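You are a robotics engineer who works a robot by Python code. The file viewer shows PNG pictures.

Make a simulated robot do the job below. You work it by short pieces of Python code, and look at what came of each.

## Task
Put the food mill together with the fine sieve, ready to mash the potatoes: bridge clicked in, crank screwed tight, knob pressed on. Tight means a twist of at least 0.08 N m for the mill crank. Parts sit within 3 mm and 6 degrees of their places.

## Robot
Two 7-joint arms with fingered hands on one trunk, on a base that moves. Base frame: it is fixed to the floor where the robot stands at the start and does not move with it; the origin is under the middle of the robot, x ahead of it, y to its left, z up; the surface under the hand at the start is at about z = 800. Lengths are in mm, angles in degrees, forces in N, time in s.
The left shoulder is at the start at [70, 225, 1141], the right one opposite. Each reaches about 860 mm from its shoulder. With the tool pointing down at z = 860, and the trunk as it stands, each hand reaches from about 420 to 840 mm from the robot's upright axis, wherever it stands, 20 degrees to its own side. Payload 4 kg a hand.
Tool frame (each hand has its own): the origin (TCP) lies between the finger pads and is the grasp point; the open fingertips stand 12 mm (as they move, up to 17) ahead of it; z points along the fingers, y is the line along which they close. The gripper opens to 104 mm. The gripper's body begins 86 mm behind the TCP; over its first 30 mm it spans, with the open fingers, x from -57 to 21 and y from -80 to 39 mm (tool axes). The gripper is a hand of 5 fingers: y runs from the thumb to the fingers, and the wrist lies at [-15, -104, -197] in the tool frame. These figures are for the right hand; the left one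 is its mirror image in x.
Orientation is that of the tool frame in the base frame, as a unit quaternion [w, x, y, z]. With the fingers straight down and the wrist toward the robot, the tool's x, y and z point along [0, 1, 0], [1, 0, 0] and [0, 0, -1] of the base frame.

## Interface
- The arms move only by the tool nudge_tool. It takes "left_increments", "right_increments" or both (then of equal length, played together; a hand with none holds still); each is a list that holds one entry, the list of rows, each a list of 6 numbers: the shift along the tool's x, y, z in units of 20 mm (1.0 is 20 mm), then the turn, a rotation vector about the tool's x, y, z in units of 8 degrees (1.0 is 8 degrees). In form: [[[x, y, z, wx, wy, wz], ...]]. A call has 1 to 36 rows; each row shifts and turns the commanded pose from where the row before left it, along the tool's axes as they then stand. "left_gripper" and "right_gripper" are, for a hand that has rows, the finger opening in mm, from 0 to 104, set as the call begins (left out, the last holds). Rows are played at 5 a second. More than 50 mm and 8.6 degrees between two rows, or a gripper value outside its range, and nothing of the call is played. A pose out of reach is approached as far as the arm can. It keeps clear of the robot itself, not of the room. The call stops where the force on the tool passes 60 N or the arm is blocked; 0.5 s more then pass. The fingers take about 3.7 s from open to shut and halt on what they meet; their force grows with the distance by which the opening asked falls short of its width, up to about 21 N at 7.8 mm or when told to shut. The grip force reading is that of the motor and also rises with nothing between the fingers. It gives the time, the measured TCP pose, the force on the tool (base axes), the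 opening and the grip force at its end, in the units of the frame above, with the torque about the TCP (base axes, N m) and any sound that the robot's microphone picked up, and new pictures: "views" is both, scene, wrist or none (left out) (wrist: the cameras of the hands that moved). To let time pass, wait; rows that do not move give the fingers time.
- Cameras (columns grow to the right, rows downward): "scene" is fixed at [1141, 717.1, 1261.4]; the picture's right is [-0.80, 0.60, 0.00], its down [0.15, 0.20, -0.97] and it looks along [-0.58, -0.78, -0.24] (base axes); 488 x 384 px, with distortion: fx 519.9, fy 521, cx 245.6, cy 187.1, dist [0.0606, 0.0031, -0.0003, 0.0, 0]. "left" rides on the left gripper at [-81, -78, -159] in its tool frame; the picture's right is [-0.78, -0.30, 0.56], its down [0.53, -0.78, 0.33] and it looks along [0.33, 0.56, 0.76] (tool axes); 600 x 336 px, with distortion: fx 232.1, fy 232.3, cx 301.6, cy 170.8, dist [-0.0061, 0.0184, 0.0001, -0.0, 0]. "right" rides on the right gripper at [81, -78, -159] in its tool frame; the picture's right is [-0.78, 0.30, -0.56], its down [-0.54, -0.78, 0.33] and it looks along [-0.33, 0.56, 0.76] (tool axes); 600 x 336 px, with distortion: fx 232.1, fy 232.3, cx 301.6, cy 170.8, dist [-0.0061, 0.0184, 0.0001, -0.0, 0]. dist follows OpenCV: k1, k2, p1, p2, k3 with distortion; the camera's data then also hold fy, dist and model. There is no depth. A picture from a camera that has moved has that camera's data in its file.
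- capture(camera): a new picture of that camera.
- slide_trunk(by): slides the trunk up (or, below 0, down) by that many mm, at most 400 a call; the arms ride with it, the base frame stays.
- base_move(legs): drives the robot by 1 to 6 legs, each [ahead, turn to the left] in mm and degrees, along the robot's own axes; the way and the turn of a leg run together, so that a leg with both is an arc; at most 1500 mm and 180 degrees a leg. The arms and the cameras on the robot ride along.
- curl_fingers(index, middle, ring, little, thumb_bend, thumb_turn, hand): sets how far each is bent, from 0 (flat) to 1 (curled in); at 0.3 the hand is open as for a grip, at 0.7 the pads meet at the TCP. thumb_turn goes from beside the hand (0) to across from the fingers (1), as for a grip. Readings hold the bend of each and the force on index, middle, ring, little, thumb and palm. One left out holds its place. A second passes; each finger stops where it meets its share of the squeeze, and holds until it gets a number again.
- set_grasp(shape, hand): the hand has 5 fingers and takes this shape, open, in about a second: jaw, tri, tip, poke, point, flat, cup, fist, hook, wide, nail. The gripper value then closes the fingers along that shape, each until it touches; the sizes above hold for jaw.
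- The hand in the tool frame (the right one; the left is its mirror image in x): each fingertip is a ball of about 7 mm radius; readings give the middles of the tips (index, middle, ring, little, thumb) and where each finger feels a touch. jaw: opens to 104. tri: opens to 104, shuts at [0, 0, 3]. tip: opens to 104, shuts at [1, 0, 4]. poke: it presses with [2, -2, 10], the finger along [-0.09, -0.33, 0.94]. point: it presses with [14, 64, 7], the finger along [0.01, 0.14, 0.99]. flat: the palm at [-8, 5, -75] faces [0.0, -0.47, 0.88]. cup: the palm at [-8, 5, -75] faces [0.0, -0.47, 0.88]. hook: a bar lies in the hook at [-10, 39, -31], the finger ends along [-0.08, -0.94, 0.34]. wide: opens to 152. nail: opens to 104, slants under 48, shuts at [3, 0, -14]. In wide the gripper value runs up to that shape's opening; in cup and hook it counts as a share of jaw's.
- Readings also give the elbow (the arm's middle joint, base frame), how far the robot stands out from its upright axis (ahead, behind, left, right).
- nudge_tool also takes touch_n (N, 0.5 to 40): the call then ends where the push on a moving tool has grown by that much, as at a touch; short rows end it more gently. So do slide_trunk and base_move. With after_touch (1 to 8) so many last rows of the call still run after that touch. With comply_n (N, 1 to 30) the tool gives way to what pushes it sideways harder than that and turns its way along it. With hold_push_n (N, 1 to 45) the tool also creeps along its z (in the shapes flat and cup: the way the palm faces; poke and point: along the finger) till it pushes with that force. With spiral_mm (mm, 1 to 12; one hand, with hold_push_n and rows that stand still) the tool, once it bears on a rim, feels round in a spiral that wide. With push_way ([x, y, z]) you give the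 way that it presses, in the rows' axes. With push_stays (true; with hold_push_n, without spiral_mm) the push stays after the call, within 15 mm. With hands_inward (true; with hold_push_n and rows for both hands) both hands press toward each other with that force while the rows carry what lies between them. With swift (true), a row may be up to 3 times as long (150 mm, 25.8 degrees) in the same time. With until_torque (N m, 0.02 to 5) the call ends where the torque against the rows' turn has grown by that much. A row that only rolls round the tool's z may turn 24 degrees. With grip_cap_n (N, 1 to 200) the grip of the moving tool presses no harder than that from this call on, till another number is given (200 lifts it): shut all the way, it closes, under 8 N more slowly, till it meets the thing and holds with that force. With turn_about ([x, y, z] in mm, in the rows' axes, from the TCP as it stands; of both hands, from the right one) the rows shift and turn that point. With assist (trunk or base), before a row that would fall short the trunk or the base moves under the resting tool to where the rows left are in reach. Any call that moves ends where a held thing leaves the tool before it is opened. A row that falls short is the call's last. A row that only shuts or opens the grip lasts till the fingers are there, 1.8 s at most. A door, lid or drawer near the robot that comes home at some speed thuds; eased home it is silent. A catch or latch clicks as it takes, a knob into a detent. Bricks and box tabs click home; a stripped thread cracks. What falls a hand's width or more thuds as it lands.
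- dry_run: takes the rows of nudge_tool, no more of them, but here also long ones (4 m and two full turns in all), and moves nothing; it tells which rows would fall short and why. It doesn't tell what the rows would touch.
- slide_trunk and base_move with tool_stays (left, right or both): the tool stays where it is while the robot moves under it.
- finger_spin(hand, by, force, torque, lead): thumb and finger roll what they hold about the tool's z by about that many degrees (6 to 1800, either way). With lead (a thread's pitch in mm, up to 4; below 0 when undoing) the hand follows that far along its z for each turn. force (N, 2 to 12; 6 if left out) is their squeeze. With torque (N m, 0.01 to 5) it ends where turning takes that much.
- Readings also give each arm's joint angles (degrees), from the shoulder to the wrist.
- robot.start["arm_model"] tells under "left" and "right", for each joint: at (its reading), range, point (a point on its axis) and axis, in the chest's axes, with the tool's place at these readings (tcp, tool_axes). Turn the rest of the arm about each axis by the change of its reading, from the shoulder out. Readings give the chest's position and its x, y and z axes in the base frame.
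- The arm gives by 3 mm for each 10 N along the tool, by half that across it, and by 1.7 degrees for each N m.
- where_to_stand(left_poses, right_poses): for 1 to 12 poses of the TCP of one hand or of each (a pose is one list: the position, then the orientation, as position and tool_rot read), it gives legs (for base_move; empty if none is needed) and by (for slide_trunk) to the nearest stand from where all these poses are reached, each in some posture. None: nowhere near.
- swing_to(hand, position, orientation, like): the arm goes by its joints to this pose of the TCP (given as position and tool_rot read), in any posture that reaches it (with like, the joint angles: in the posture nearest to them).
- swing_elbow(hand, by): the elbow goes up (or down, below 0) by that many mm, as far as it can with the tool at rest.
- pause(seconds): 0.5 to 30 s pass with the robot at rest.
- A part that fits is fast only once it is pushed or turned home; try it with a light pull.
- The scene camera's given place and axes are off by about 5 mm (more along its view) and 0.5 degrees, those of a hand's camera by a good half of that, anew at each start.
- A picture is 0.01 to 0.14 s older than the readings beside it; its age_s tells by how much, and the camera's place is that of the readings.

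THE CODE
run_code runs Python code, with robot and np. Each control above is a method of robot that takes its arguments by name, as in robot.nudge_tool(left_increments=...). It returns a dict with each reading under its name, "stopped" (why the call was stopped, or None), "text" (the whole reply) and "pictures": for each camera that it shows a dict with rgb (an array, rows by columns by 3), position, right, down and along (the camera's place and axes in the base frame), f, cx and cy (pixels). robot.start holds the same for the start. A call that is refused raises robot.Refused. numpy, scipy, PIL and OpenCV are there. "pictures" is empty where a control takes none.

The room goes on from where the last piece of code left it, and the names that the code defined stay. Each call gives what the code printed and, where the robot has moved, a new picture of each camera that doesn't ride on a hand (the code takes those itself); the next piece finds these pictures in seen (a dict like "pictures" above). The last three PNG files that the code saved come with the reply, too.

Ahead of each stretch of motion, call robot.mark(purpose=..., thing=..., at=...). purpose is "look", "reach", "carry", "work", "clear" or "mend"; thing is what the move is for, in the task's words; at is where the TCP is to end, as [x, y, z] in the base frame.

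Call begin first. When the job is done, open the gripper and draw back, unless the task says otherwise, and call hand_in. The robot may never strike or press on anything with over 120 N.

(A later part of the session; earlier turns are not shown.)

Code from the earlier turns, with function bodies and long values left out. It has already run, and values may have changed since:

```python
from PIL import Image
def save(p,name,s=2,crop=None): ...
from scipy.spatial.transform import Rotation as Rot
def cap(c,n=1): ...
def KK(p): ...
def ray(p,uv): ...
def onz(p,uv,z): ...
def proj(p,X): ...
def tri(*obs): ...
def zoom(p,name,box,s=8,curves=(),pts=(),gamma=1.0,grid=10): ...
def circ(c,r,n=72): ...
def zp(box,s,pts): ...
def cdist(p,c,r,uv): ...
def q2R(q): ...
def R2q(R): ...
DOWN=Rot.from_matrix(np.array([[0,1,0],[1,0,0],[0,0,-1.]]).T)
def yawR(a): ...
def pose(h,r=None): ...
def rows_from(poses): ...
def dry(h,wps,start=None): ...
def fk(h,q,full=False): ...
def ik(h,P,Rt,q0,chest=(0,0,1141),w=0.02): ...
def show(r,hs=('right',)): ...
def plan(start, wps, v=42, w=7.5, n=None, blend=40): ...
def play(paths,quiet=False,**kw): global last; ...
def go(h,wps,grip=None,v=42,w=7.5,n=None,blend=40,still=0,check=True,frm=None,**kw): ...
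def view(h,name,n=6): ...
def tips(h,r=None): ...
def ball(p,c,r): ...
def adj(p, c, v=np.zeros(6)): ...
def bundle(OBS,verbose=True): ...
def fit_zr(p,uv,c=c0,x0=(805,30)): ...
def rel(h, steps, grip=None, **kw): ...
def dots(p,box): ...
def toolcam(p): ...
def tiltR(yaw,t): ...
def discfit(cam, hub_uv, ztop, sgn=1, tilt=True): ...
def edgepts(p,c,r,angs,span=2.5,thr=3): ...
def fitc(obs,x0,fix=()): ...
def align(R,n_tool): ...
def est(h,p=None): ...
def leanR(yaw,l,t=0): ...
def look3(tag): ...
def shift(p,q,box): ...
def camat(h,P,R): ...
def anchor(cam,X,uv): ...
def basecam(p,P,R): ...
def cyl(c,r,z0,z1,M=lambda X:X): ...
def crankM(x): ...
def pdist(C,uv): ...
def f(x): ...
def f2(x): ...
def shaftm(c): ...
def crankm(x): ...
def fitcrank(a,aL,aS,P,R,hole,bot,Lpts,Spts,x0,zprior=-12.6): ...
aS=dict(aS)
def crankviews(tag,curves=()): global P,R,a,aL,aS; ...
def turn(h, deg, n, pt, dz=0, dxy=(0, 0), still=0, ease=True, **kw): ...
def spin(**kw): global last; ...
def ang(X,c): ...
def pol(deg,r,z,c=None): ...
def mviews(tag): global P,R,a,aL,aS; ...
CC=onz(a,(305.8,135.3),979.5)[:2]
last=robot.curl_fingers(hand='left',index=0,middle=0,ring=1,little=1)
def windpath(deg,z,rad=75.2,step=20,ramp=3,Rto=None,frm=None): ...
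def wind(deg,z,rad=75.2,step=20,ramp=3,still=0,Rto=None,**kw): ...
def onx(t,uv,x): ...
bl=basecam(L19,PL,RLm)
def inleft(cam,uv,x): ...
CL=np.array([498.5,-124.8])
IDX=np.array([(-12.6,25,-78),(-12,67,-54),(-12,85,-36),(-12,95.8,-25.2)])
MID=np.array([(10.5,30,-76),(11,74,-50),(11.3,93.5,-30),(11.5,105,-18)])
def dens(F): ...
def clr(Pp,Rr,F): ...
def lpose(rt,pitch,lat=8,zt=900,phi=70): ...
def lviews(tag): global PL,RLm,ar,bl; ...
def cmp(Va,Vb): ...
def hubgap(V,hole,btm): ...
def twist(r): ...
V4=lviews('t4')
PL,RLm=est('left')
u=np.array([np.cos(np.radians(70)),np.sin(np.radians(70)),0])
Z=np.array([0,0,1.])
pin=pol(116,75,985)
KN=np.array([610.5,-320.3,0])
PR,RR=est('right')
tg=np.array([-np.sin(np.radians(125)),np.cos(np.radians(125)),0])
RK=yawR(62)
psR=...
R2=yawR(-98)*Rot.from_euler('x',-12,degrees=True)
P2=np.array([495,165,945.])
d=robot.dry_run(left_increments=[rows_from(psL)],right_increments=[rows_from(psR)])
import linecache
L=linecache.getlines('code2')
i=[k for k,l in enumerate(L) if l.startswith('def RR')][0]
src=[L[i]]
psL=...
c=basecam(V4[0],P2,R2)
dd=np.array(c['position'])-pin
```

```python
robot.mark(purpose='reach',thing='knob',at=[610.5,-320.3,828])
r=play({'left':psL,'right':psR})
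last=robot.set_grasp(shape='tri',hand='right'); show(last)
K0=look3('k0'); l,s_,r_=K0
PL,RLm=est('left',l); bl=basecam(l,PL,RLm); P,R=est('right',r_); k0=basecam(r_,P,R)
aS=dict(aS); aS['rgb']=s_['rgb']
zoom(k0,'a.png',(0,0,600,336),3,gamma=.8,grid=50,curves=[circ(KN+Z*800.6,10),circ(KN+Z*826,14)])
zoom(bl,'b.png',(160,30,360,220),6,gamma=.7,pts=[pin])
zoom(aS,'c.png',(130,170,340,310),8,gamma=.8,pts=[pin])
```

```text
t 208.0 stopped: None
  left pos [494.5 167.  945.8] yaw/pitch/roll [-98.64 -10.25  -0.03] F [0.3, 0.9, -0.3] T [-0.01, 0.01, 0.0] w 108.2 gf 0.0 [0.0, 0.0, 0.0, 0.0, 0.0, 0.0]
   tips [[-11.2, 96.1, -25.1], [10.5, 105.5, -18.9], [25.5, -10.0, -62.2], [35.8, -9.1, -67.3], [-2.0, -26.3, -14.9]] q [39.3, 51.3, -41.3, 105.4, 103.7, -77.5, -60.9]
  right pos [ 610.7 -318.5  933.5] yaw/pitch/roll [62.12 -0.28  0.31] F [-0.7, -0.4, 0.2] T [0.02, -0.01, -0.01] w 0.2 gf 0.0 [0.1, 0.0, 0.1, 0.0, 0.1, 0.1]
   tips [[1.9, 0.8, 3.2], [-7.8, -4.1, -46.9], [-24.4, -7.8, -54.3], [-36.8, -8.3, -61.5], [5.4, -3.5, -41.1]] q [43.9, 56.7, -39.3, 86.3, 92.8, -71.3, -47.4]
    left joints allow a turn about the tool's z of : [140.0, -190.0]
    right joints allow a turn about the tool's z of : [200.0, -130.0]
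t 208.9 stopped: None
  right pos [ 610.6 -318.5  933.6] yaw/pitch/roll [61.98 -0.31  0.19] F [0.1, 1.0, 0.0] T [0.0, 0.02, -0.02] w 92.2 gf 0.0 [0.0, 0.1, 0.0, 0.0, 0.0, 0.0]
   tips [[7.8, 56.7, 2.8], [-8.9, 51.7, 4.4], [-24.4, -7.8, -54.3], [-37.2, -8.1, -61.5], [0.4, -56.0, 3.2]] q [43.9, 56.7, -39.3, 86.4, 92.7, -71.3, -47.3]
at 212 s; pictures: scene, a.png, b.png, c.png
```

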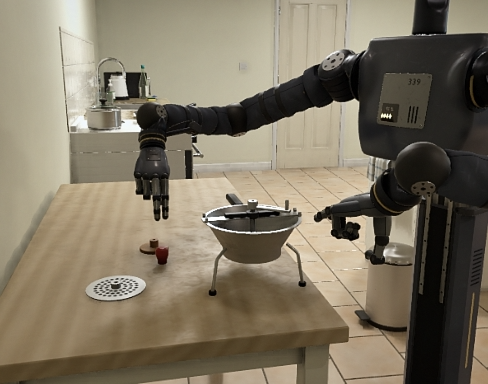

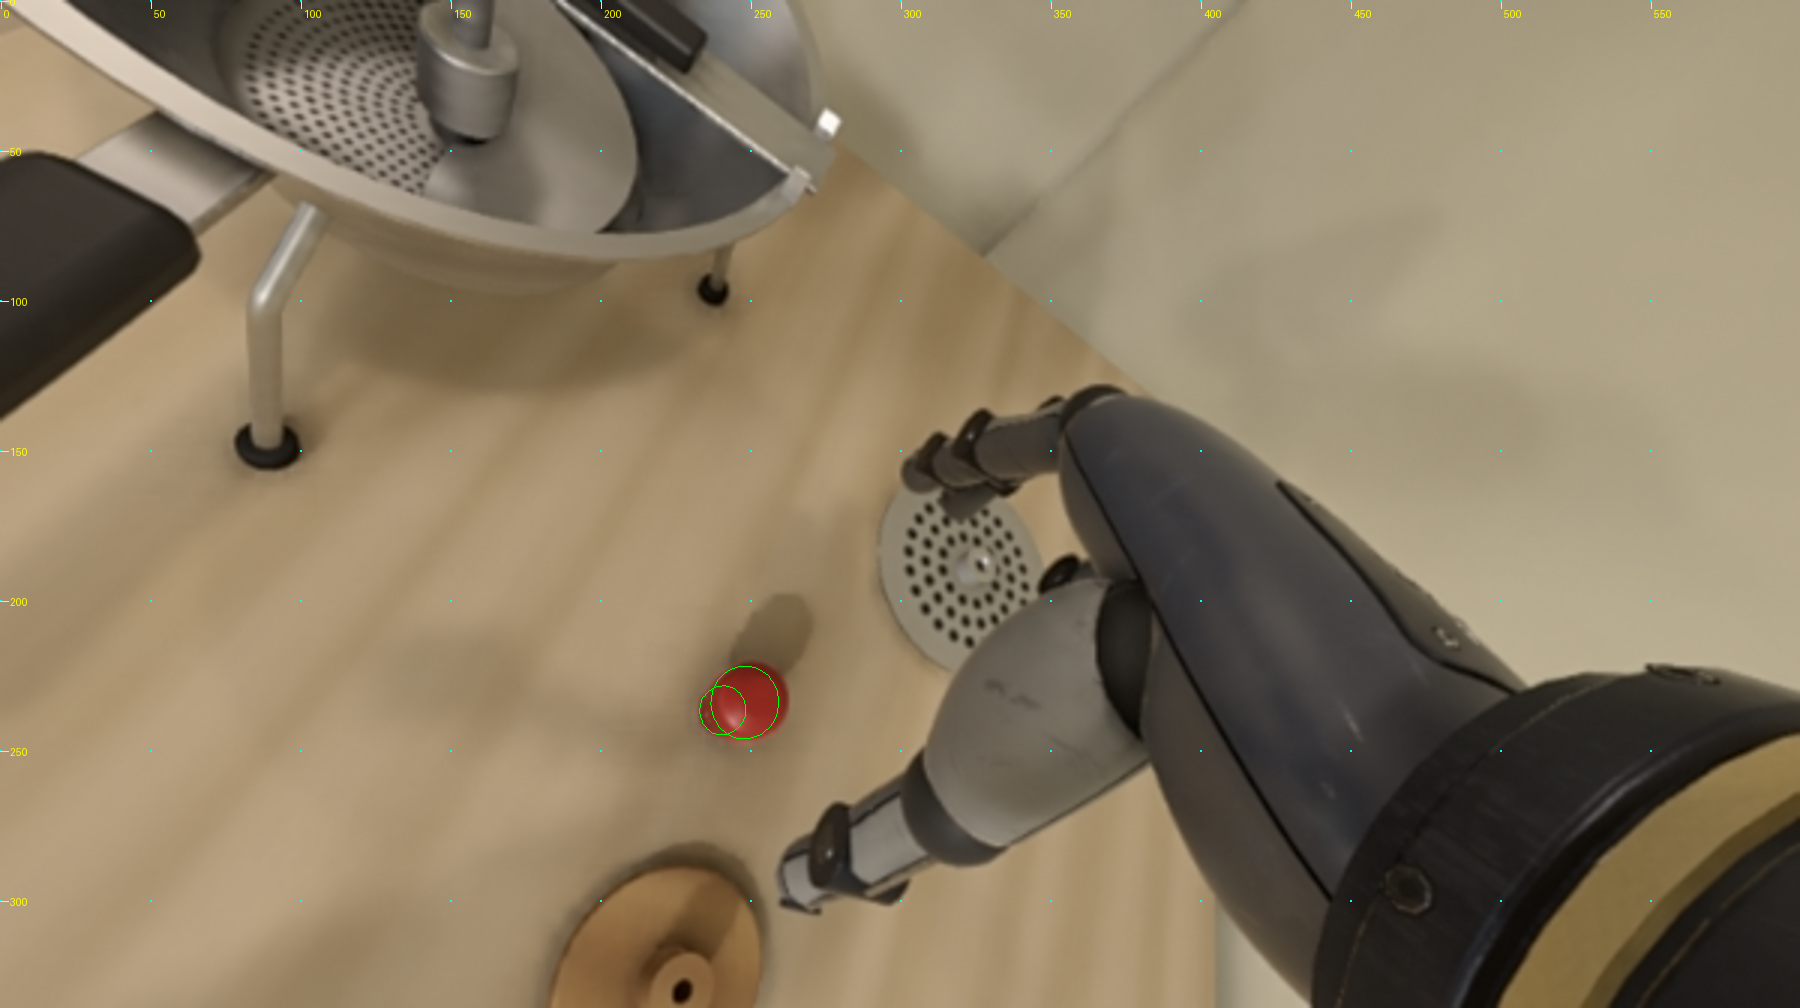

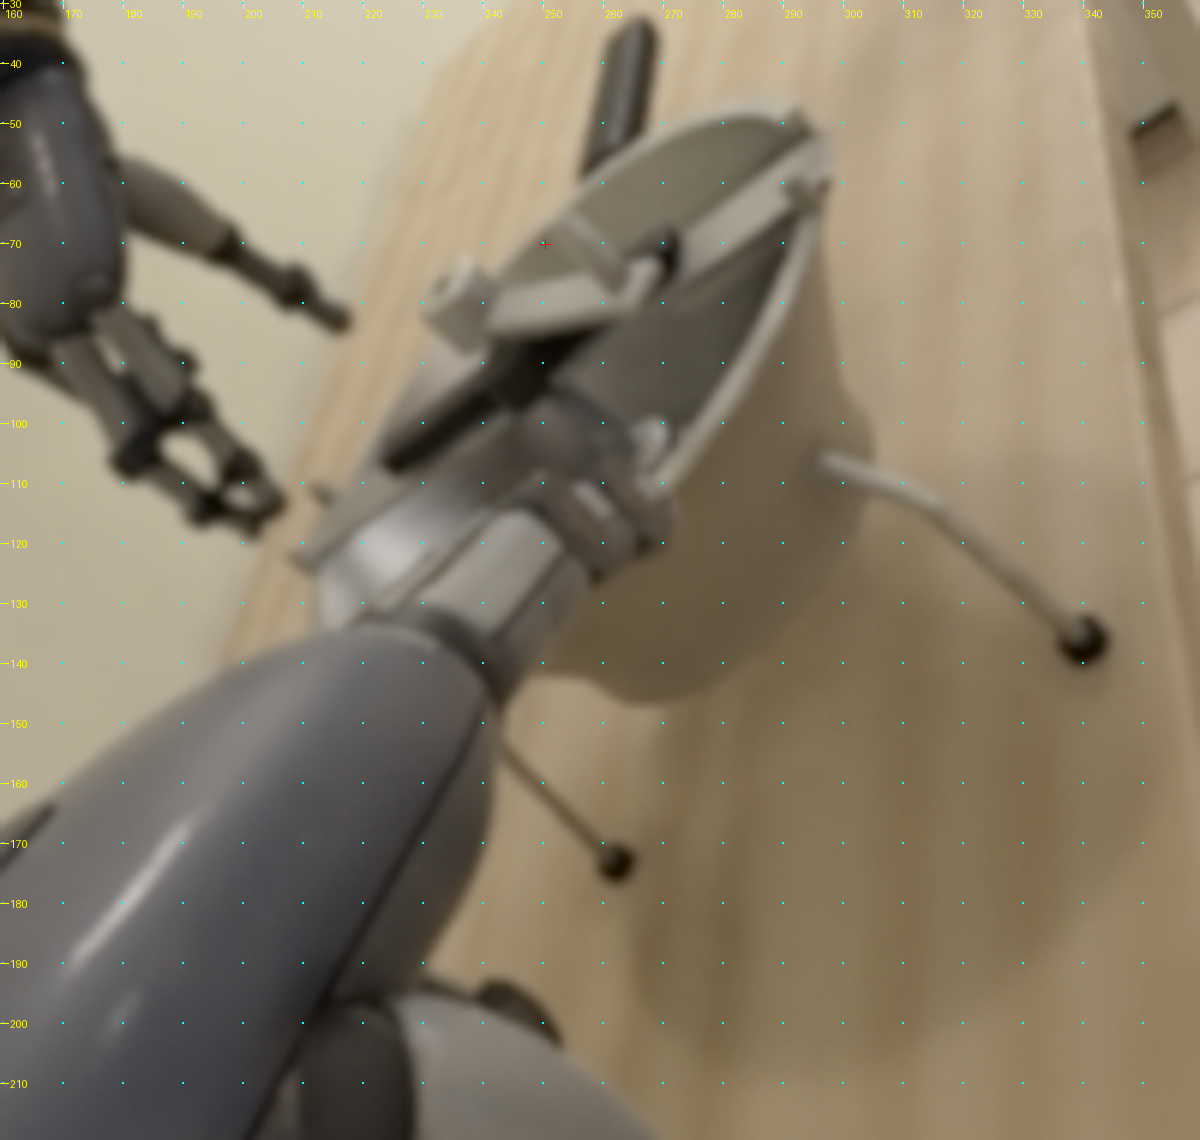

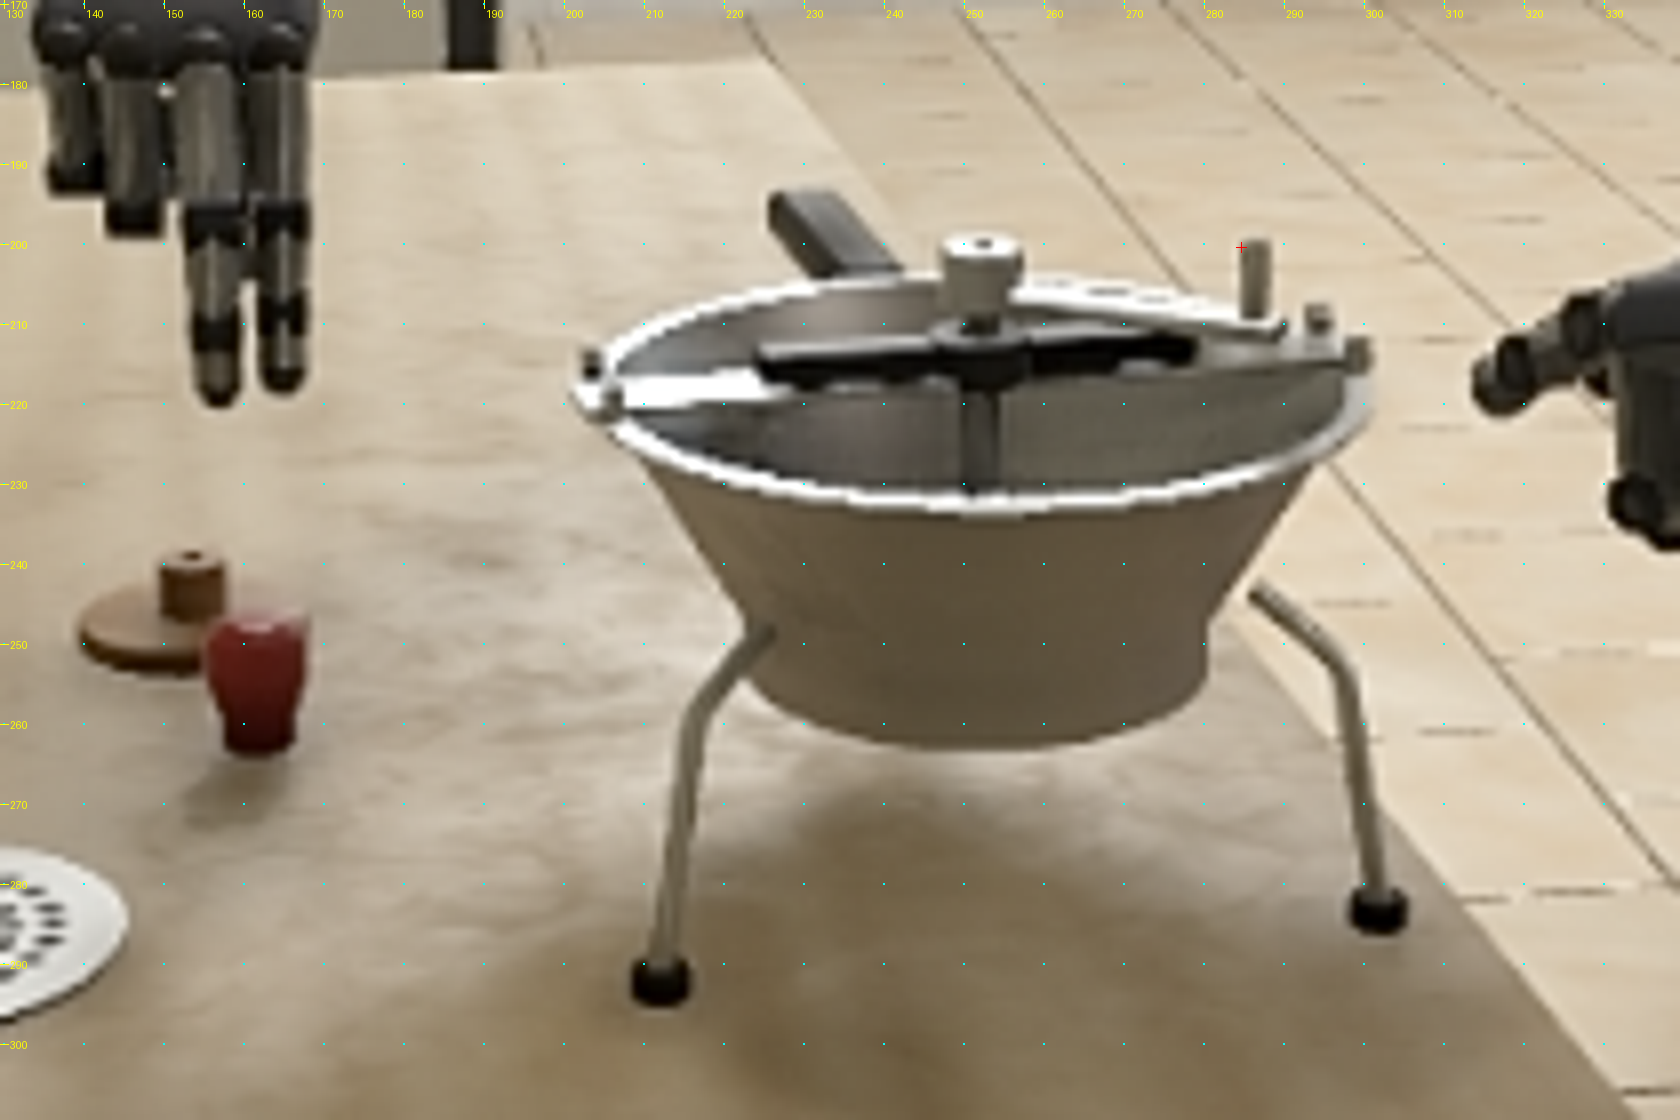

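```python
PROF=np.array([(0,10),(8,10.5),(16,13.7),(27,15),(33,13.5),(36,9)])
def knobc(b,Rk=None,prof=None):
    prof=PROF if prof is None else prof
    return [np.array(b)+(Rk or Rot.identity()).apply(circ((0,0,z),r)) for z,r in prof]
kb=np.array([610.8,-320.3,800.6])
sS=anchor(aS,kb,(161.8,262.3))
im=Image.new('RGB',(1800,1600))
im.paste(zoom(k0,None,(226,212,271,252),20,gamma=.7),(0,0)); im.paste(zoom(k0,None,(226,212,271,252),20,gamma=.7,curves=knobc(kb)),(900,0))
im.paste(zoom(sS,None,(148,242,176,267),32,gamma=.7),(0,800)); im.paste(zoom(sS,None,(148,242,176,267),32,gamma=.7,curves=knobc(kb)),(900,800)); im.save('a.png')
```

```text
at 212 s; pictures: a.png
```

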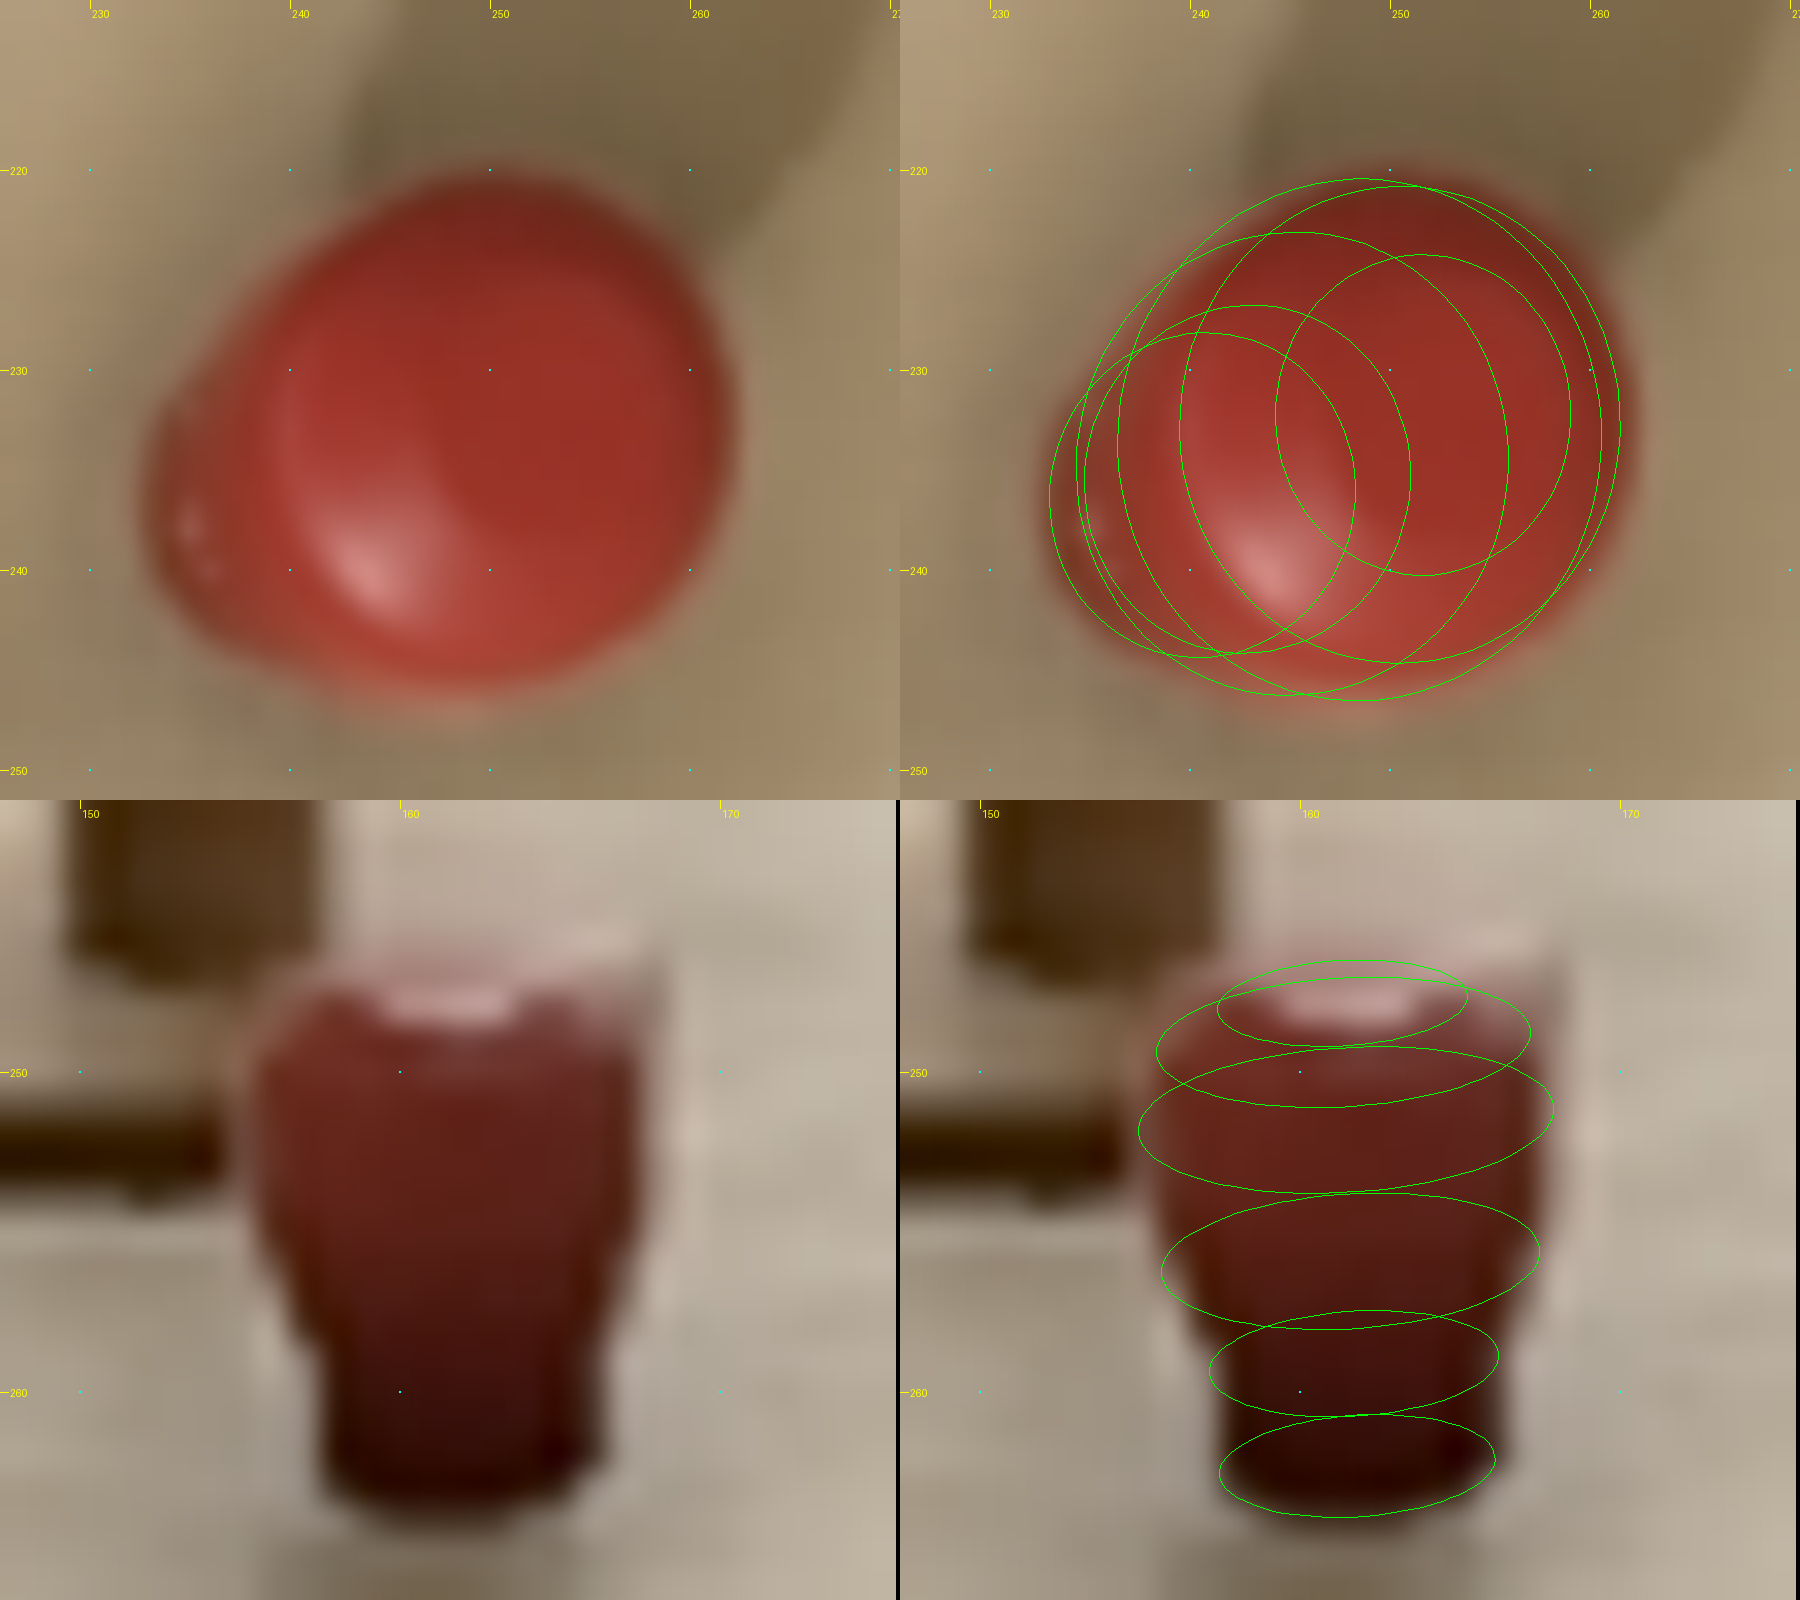

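```python
PROF=np.array([(0,10.5),(8,10.3),(16,13.5),(23,15),(30,15),(35,13),(38,7.5)])
G=np.array([610.8,-320.3,830.0])-RK.apply([0,1,0])
robot.mark(purpose='reach',thing='knob',at=list(G))
r=go('right',[(G,RK)],frm=est('right'),grip=46,n=8)
r_=view('right','Rk1'); s_=view('scene','Sk1'); P,R=est('right',r_); k1=basecam(r_,P,R); print(P)
sS=dict(sS); sS['rgb']=s_['rgb']
tips=[P+R.apply(x) for x in last['right_fingertips']]; print(np.round(tips,1))
zoom(k1,'a.png',(240,160,360,280),10,gamma=.7,curves=knobc(kb),pts=[tips[0],tips[1],tips[4]])
zoom(sS,'b.png',(135,220,185,275),20,gamma=.7,pts=[tips[0],tips[1],tips[4]])
```

```text
t 215.0 stopped: None
  right pos [ 609.2 -321.8  830.2] yaw/pitch/roll [61.98  0.14  0.08] F [0.1, 0.1, 0.7] T [-0.03, 0.01, 0.01] w 43.8 gf 0.1 [0.1, 0.1, 0.0, 0.0, 0.1, 0.1]
   tips [[9.1, 30.4, 3.4], [-8.6, 30.0, 3.8], [-24.4, -7.8, -54.3], [-36.5, -7.6, -62.3], [0.4, -31.2, 3.0]] q [36.8, 52.0, -42.1, 77.8, 91.0, -62.3, -57.0]
    right joints allow a turn about the tool's z of : [150.0, -120.0]
[ 609.53 -321.16  831.1 ]
[[ 615.8 -290.1  827.6]
 [ 631.2 -298.7  827.2]
 [ 627.5 -339.4  885.4]
 [ 638.3 -344.9  893.4]
 [ 594.5 -348.5  828.2]]
at 215 s; pictures: scene, a.png, b.png
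```

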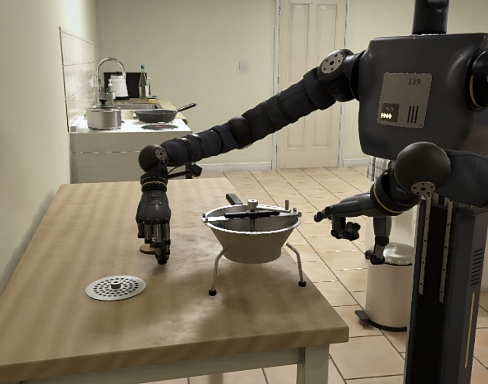

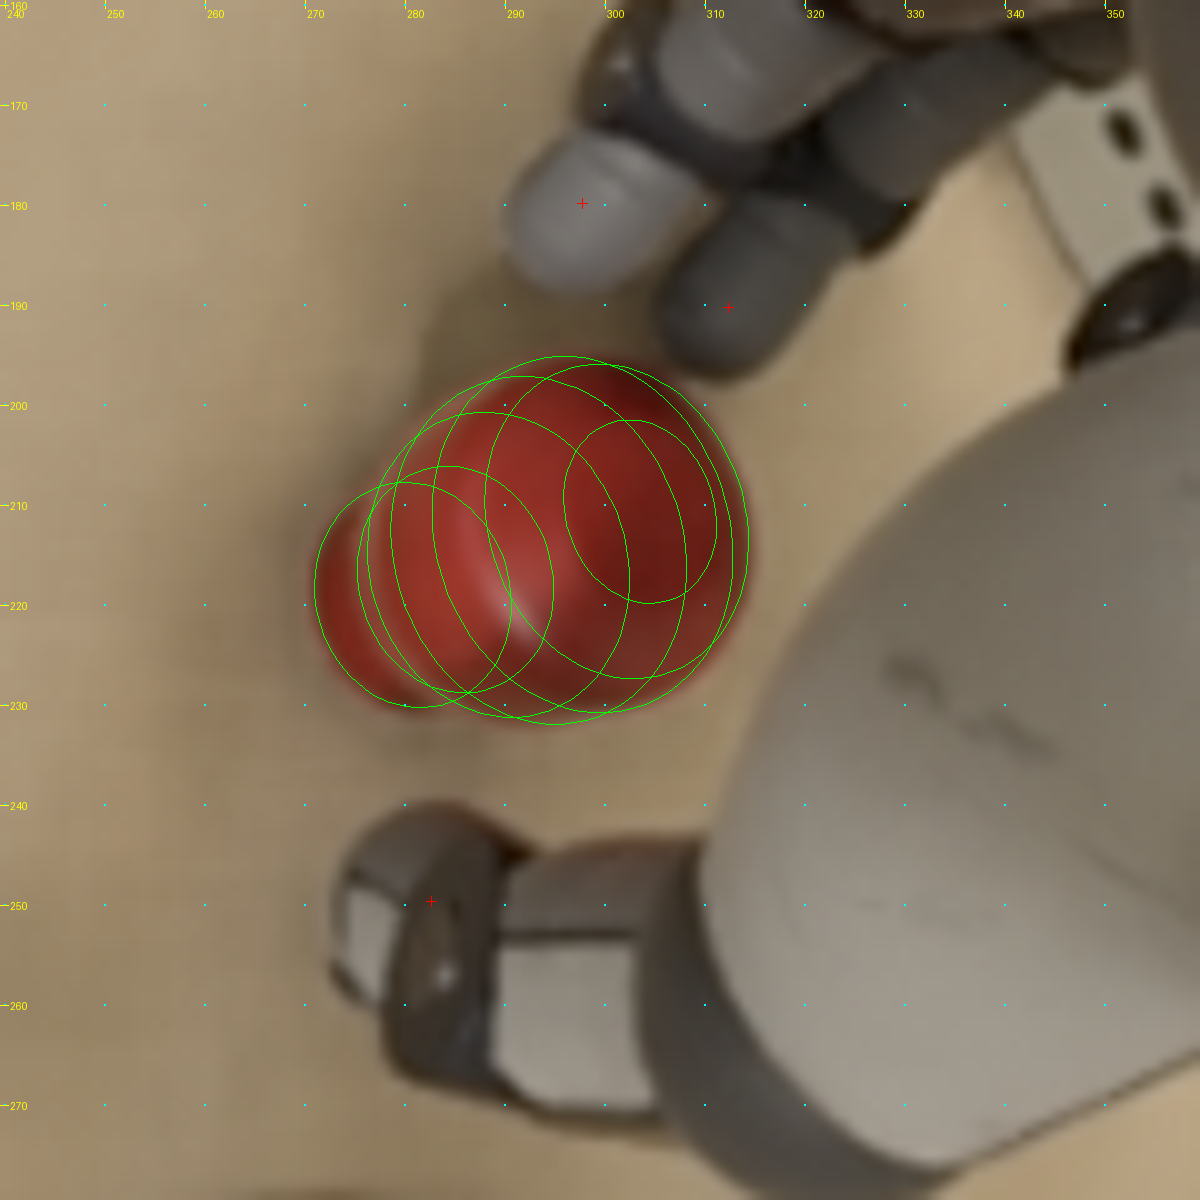

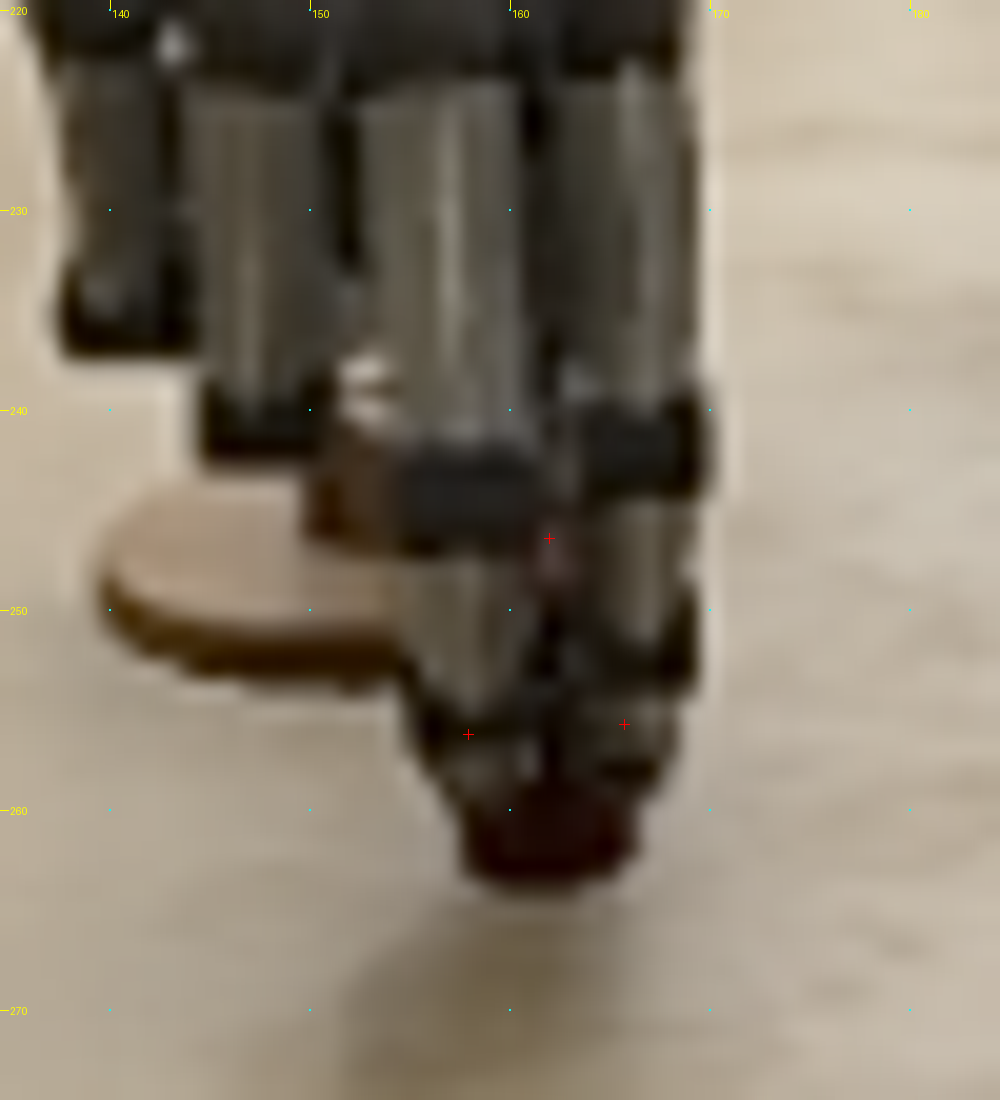

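```python
r=rel('right',[(0.3,0,-0.4),(0.2,0,-0.4)]+[(0,0,0)]*4,grip=15,grip_cap_n=15)
print(r.get('right_touch'))
r_=view('right','Rk2'); s_=view('scene','Sk2'); P,R=est('right',r_); k2=basecam(r_,P,R); print(P)
sS=dict(sS); sS['rgb']=s_['rgb']
tips=[P+R.apply(x) for x in last['right_fingertips']]; print(np.round(tips,1))
zoom(k2,'a.png',(240,160,360,280),10,gamma=.7,curves=knobc(kb),pts=[tips[0],tips[1],tips[4]])
zoom(sS,'b.png',(135,220,185,275),20,gamma=.7,pts=[tips[0],tips[1],tips[4]])
```

```text
t 217.0 stopped: None
  right pos [ 609.5 -321.2  830.5] yaw/pitch/roll [61.98  0.14  0.08] F [-1.0, 0.0, -0.4] T [0.03, 0.02, -0.01] w 25.8 gf 14.9 [6.6, 6.2, 0.1, 0.0, 12.9, 0.0]
   tips [[8.9, 19.8, 3.7], [-8.6, 19.5, 3.1], [-24.4, -5.0, -65.2], [-37.1, -6.2, -70.9], [0.2, -17.5, 1.4]] q [36.7, 51.9, -42.1, 77.6, 91.0, -62.2, -57.2]
    left_mean force : [0.0, 0.14, -0.34]
    right_mean force : [-0.02, 0.12, 0.23]
    right_touch : [[6.4, 15.1, 1.4], [-5.5, 15.2, 3.0], None, None, [0.6, -13.3, 2.9]]
    right joints allow a turn about the tool's z of : [150.0, -120.0]
[[6.4, 15.1, 1.4], [-5.5, 15.2, 3.0], None, None, [0.6, -13.3, 2.9]]
[ 610.28 -322.01  830.5 ]
[[ 611.7 -300.4  826.8]
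 [ 627.  -308.8  827.3]
 [ 629.6 -337.8  895.7]
 [ 640.3 -344.8  901.4]
 [ 601.9 -337.4  829.1]]
at 217 s; pictures: scene, a.png, b.png
```

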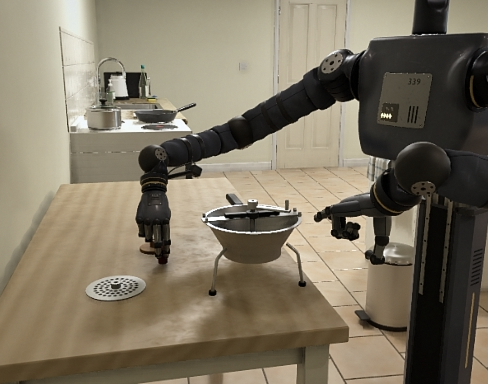

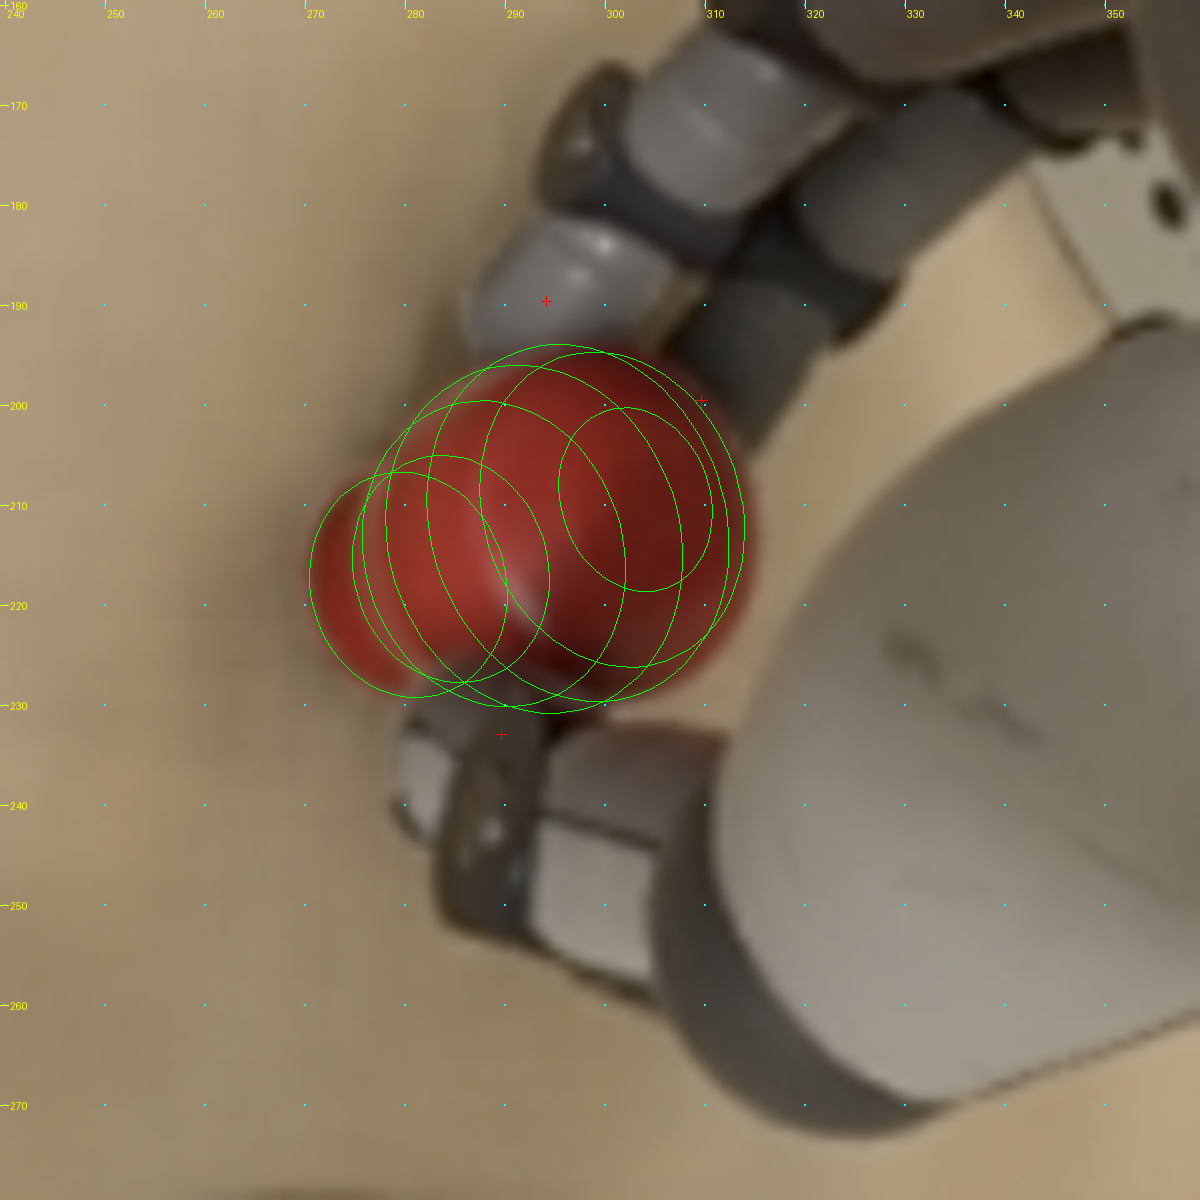

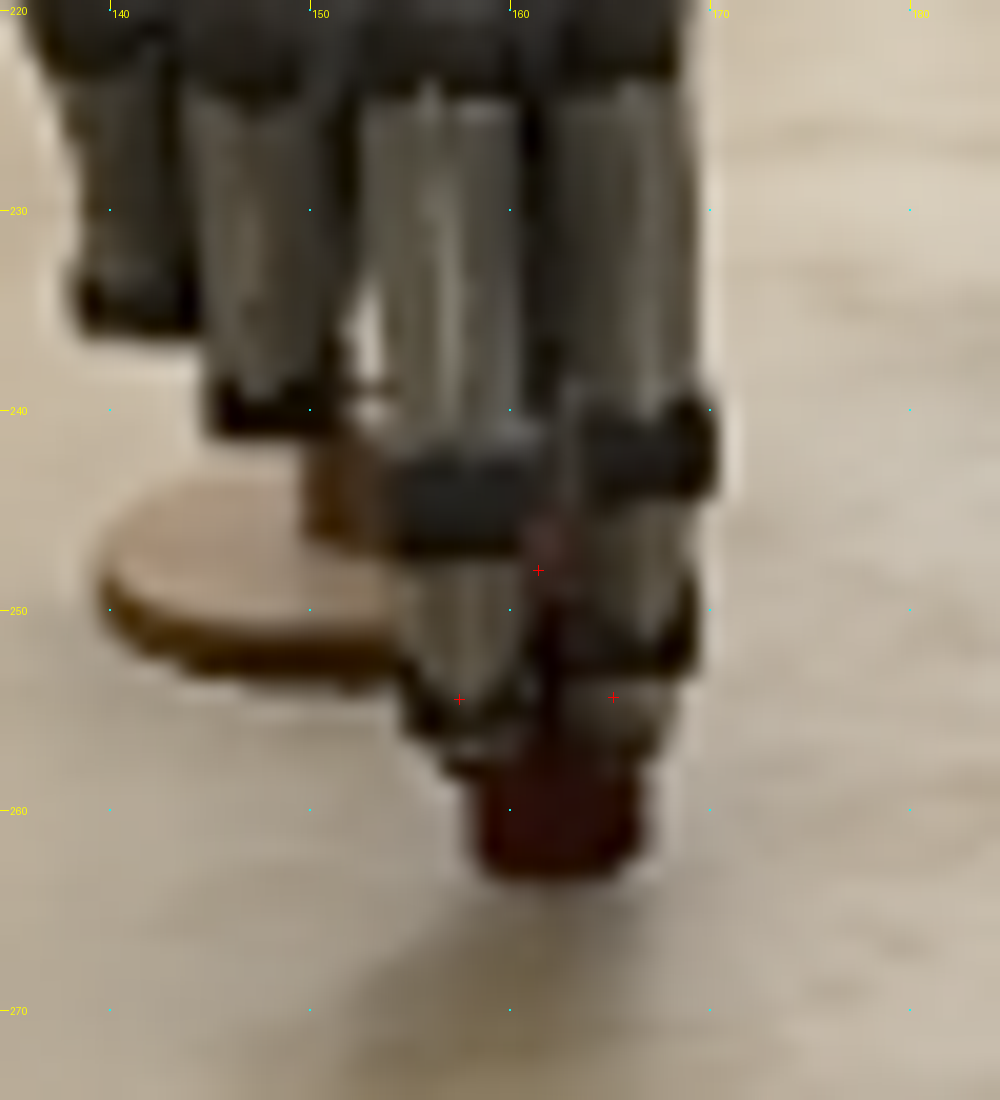

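```python
aS['rgb']=K0[1]['rgb']
print(tri((aS,(286.4,199.9)),(bl,(254.3,66.3))))
print(tri((aS,(252.4,199.9)),(bl,(233.5,77))))
for z in (984,986,988): print(z,ang(onz(aS,(286.4,199.9),z),CC),ang(onz(bl,(254.3,66.3),z),CC))
pin=pol(121,75,986)
im=Image.new('RGB',(1800,900))
im.paste(zoom(bl,None,(222,52,272,102),18,gamma=.7,curves=cyl(pin,3.7,964,986)+cyl(CC,10,959.5,975)),(0,0))
im.paste(zoom(aS,None,(243,180,293,230),18,gamma=.7,curves=cyl(pin,3.7,964,986)+cyl(CC,10,959.5,975)),(900,0)); im.save('a.png')
```

```text
(array([457.71, -59.95, 984.22]), [array([0. , 0.1]), array([-0.1, -0.1])])
(array([ 499.36, -120.97,  977.79]), [array([-0. , -0.1]), array([0.1, 0.1])])
984 (123.2, 75.5) (122.0, 76.0)
986 (117.9, 77.8) (119.9, 82.0)
988 (112.9, 80.7) (118.0, 88.2)
at 217 s; pictures: a.png
```

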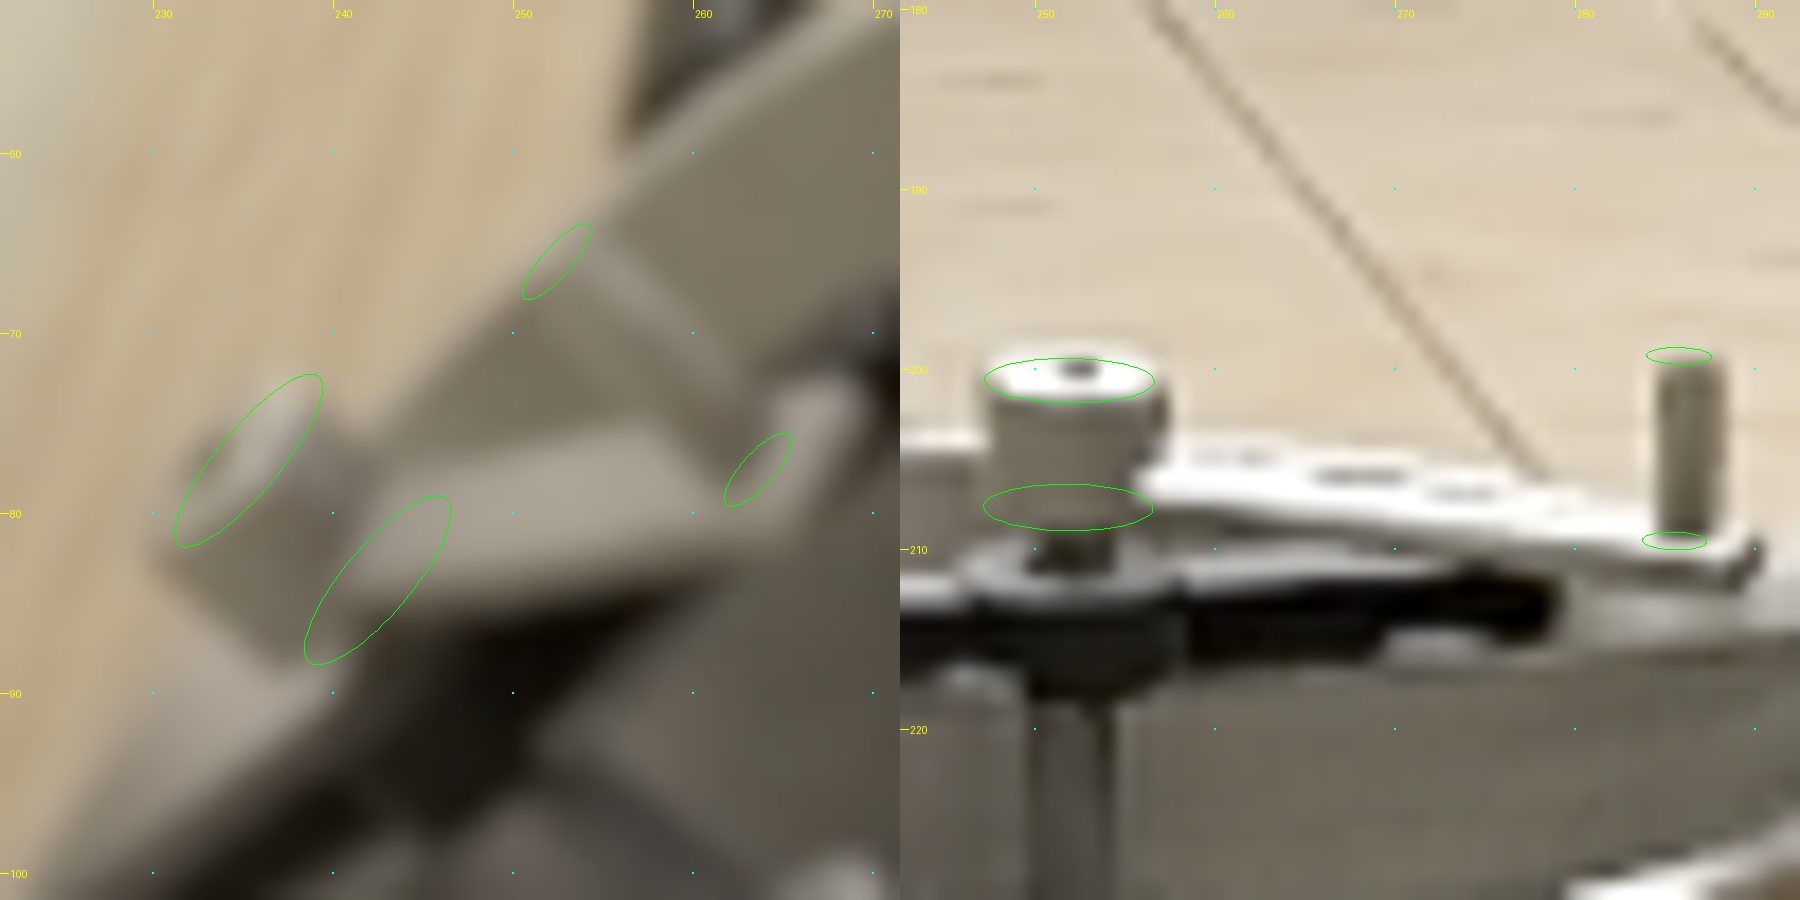

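```python
pin=np.array([457.9,-60.2,984.7]); KB=np.array([0.5,1.5,29.5])
H=pin+Z*12-RK.apply(KB)
robot.mark(purpose='carry',thing='knob',at=list(pin-Z*21-RK.apply(KB)))
P,R=est('right')
r=go('right',[(P+Z*50,RK),(np.array([590,-285,1000.]),RK),(np.array([560,-235,1050.]),RK),(H+np.array([6,-10,22]),RK),(H,RK)],frm=(P,R),n=16,blend=40)
print(r.get('right_touch'))
def kviews(tag,KBt=None,ax=None):
    global P,R,kr,kl,ks
    l,s_,r_=look3(tag); P,R=est('right',r_); kr=basecam(r_,P,R); kl=dict(bl); kl['rgb']=l['rgb']; ks=dict(aS); ks['rgb']=s_['rgb']
    print('P',P)
    zoom(kr,'a.png',(225,170,335,270),12,gamma=.7)
    im=Image.new('RGB',(1800,1050))
    im.paste(zoom(kl,None,(215,25,275,95),15,gamma=.7),(0,0)); im.paste(zoom(ks,None,(265,166,310,218),20,gamma=.7),(900,0)); im.save('b.png')
    return kl,ks,kr
W0=kviews('w0')
zoom(kr,'c.png',(225,170,335,270),12,gamma=.7,curves=knobc(P+R.apply(KB))+cyl(pin,3.7,963.5,984.7))
```

```text
t 220.6 stopped: None
  right pos [ 456.8  -60.1 1022.1] yaw/pitch/roll [61.98  0.25  0.06] F [0.3, -0.1, 0.0] T [-0.04, 0.01, -0.01] w 25.8 gf 15.4 [6.7, 6.1, 0.1, 0.0, 12.8, 0.0]
   tips [[8.9, 19.8, 3.7], [-8.6, 19.5, 3.1], [-24.9, -4.5, -66.6], [-37.1, -6.2, -70.9], [0.2, -17.5, 1.4]] q [54.9, 41.1, -51.7, 131.8, 67.9, -81.2, 15.6]
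    right_touch : [[7.3, 14.6, 2.0], [-5.6, 15.7, 2.9], None, None, [0.7, -13.1, 2.0]]
    right joints allow a turn about the tool's z of : [130.0, -200.0]
[[7.3, 14.6, 2.0], [-5.6, 15.7, 2.9], None, None, [0.7, -13.1, 2.0]]
P [ 457.19  -60.72 1022.69]
at 221 s; pictures: scene, a.png, b.png, c.png
```

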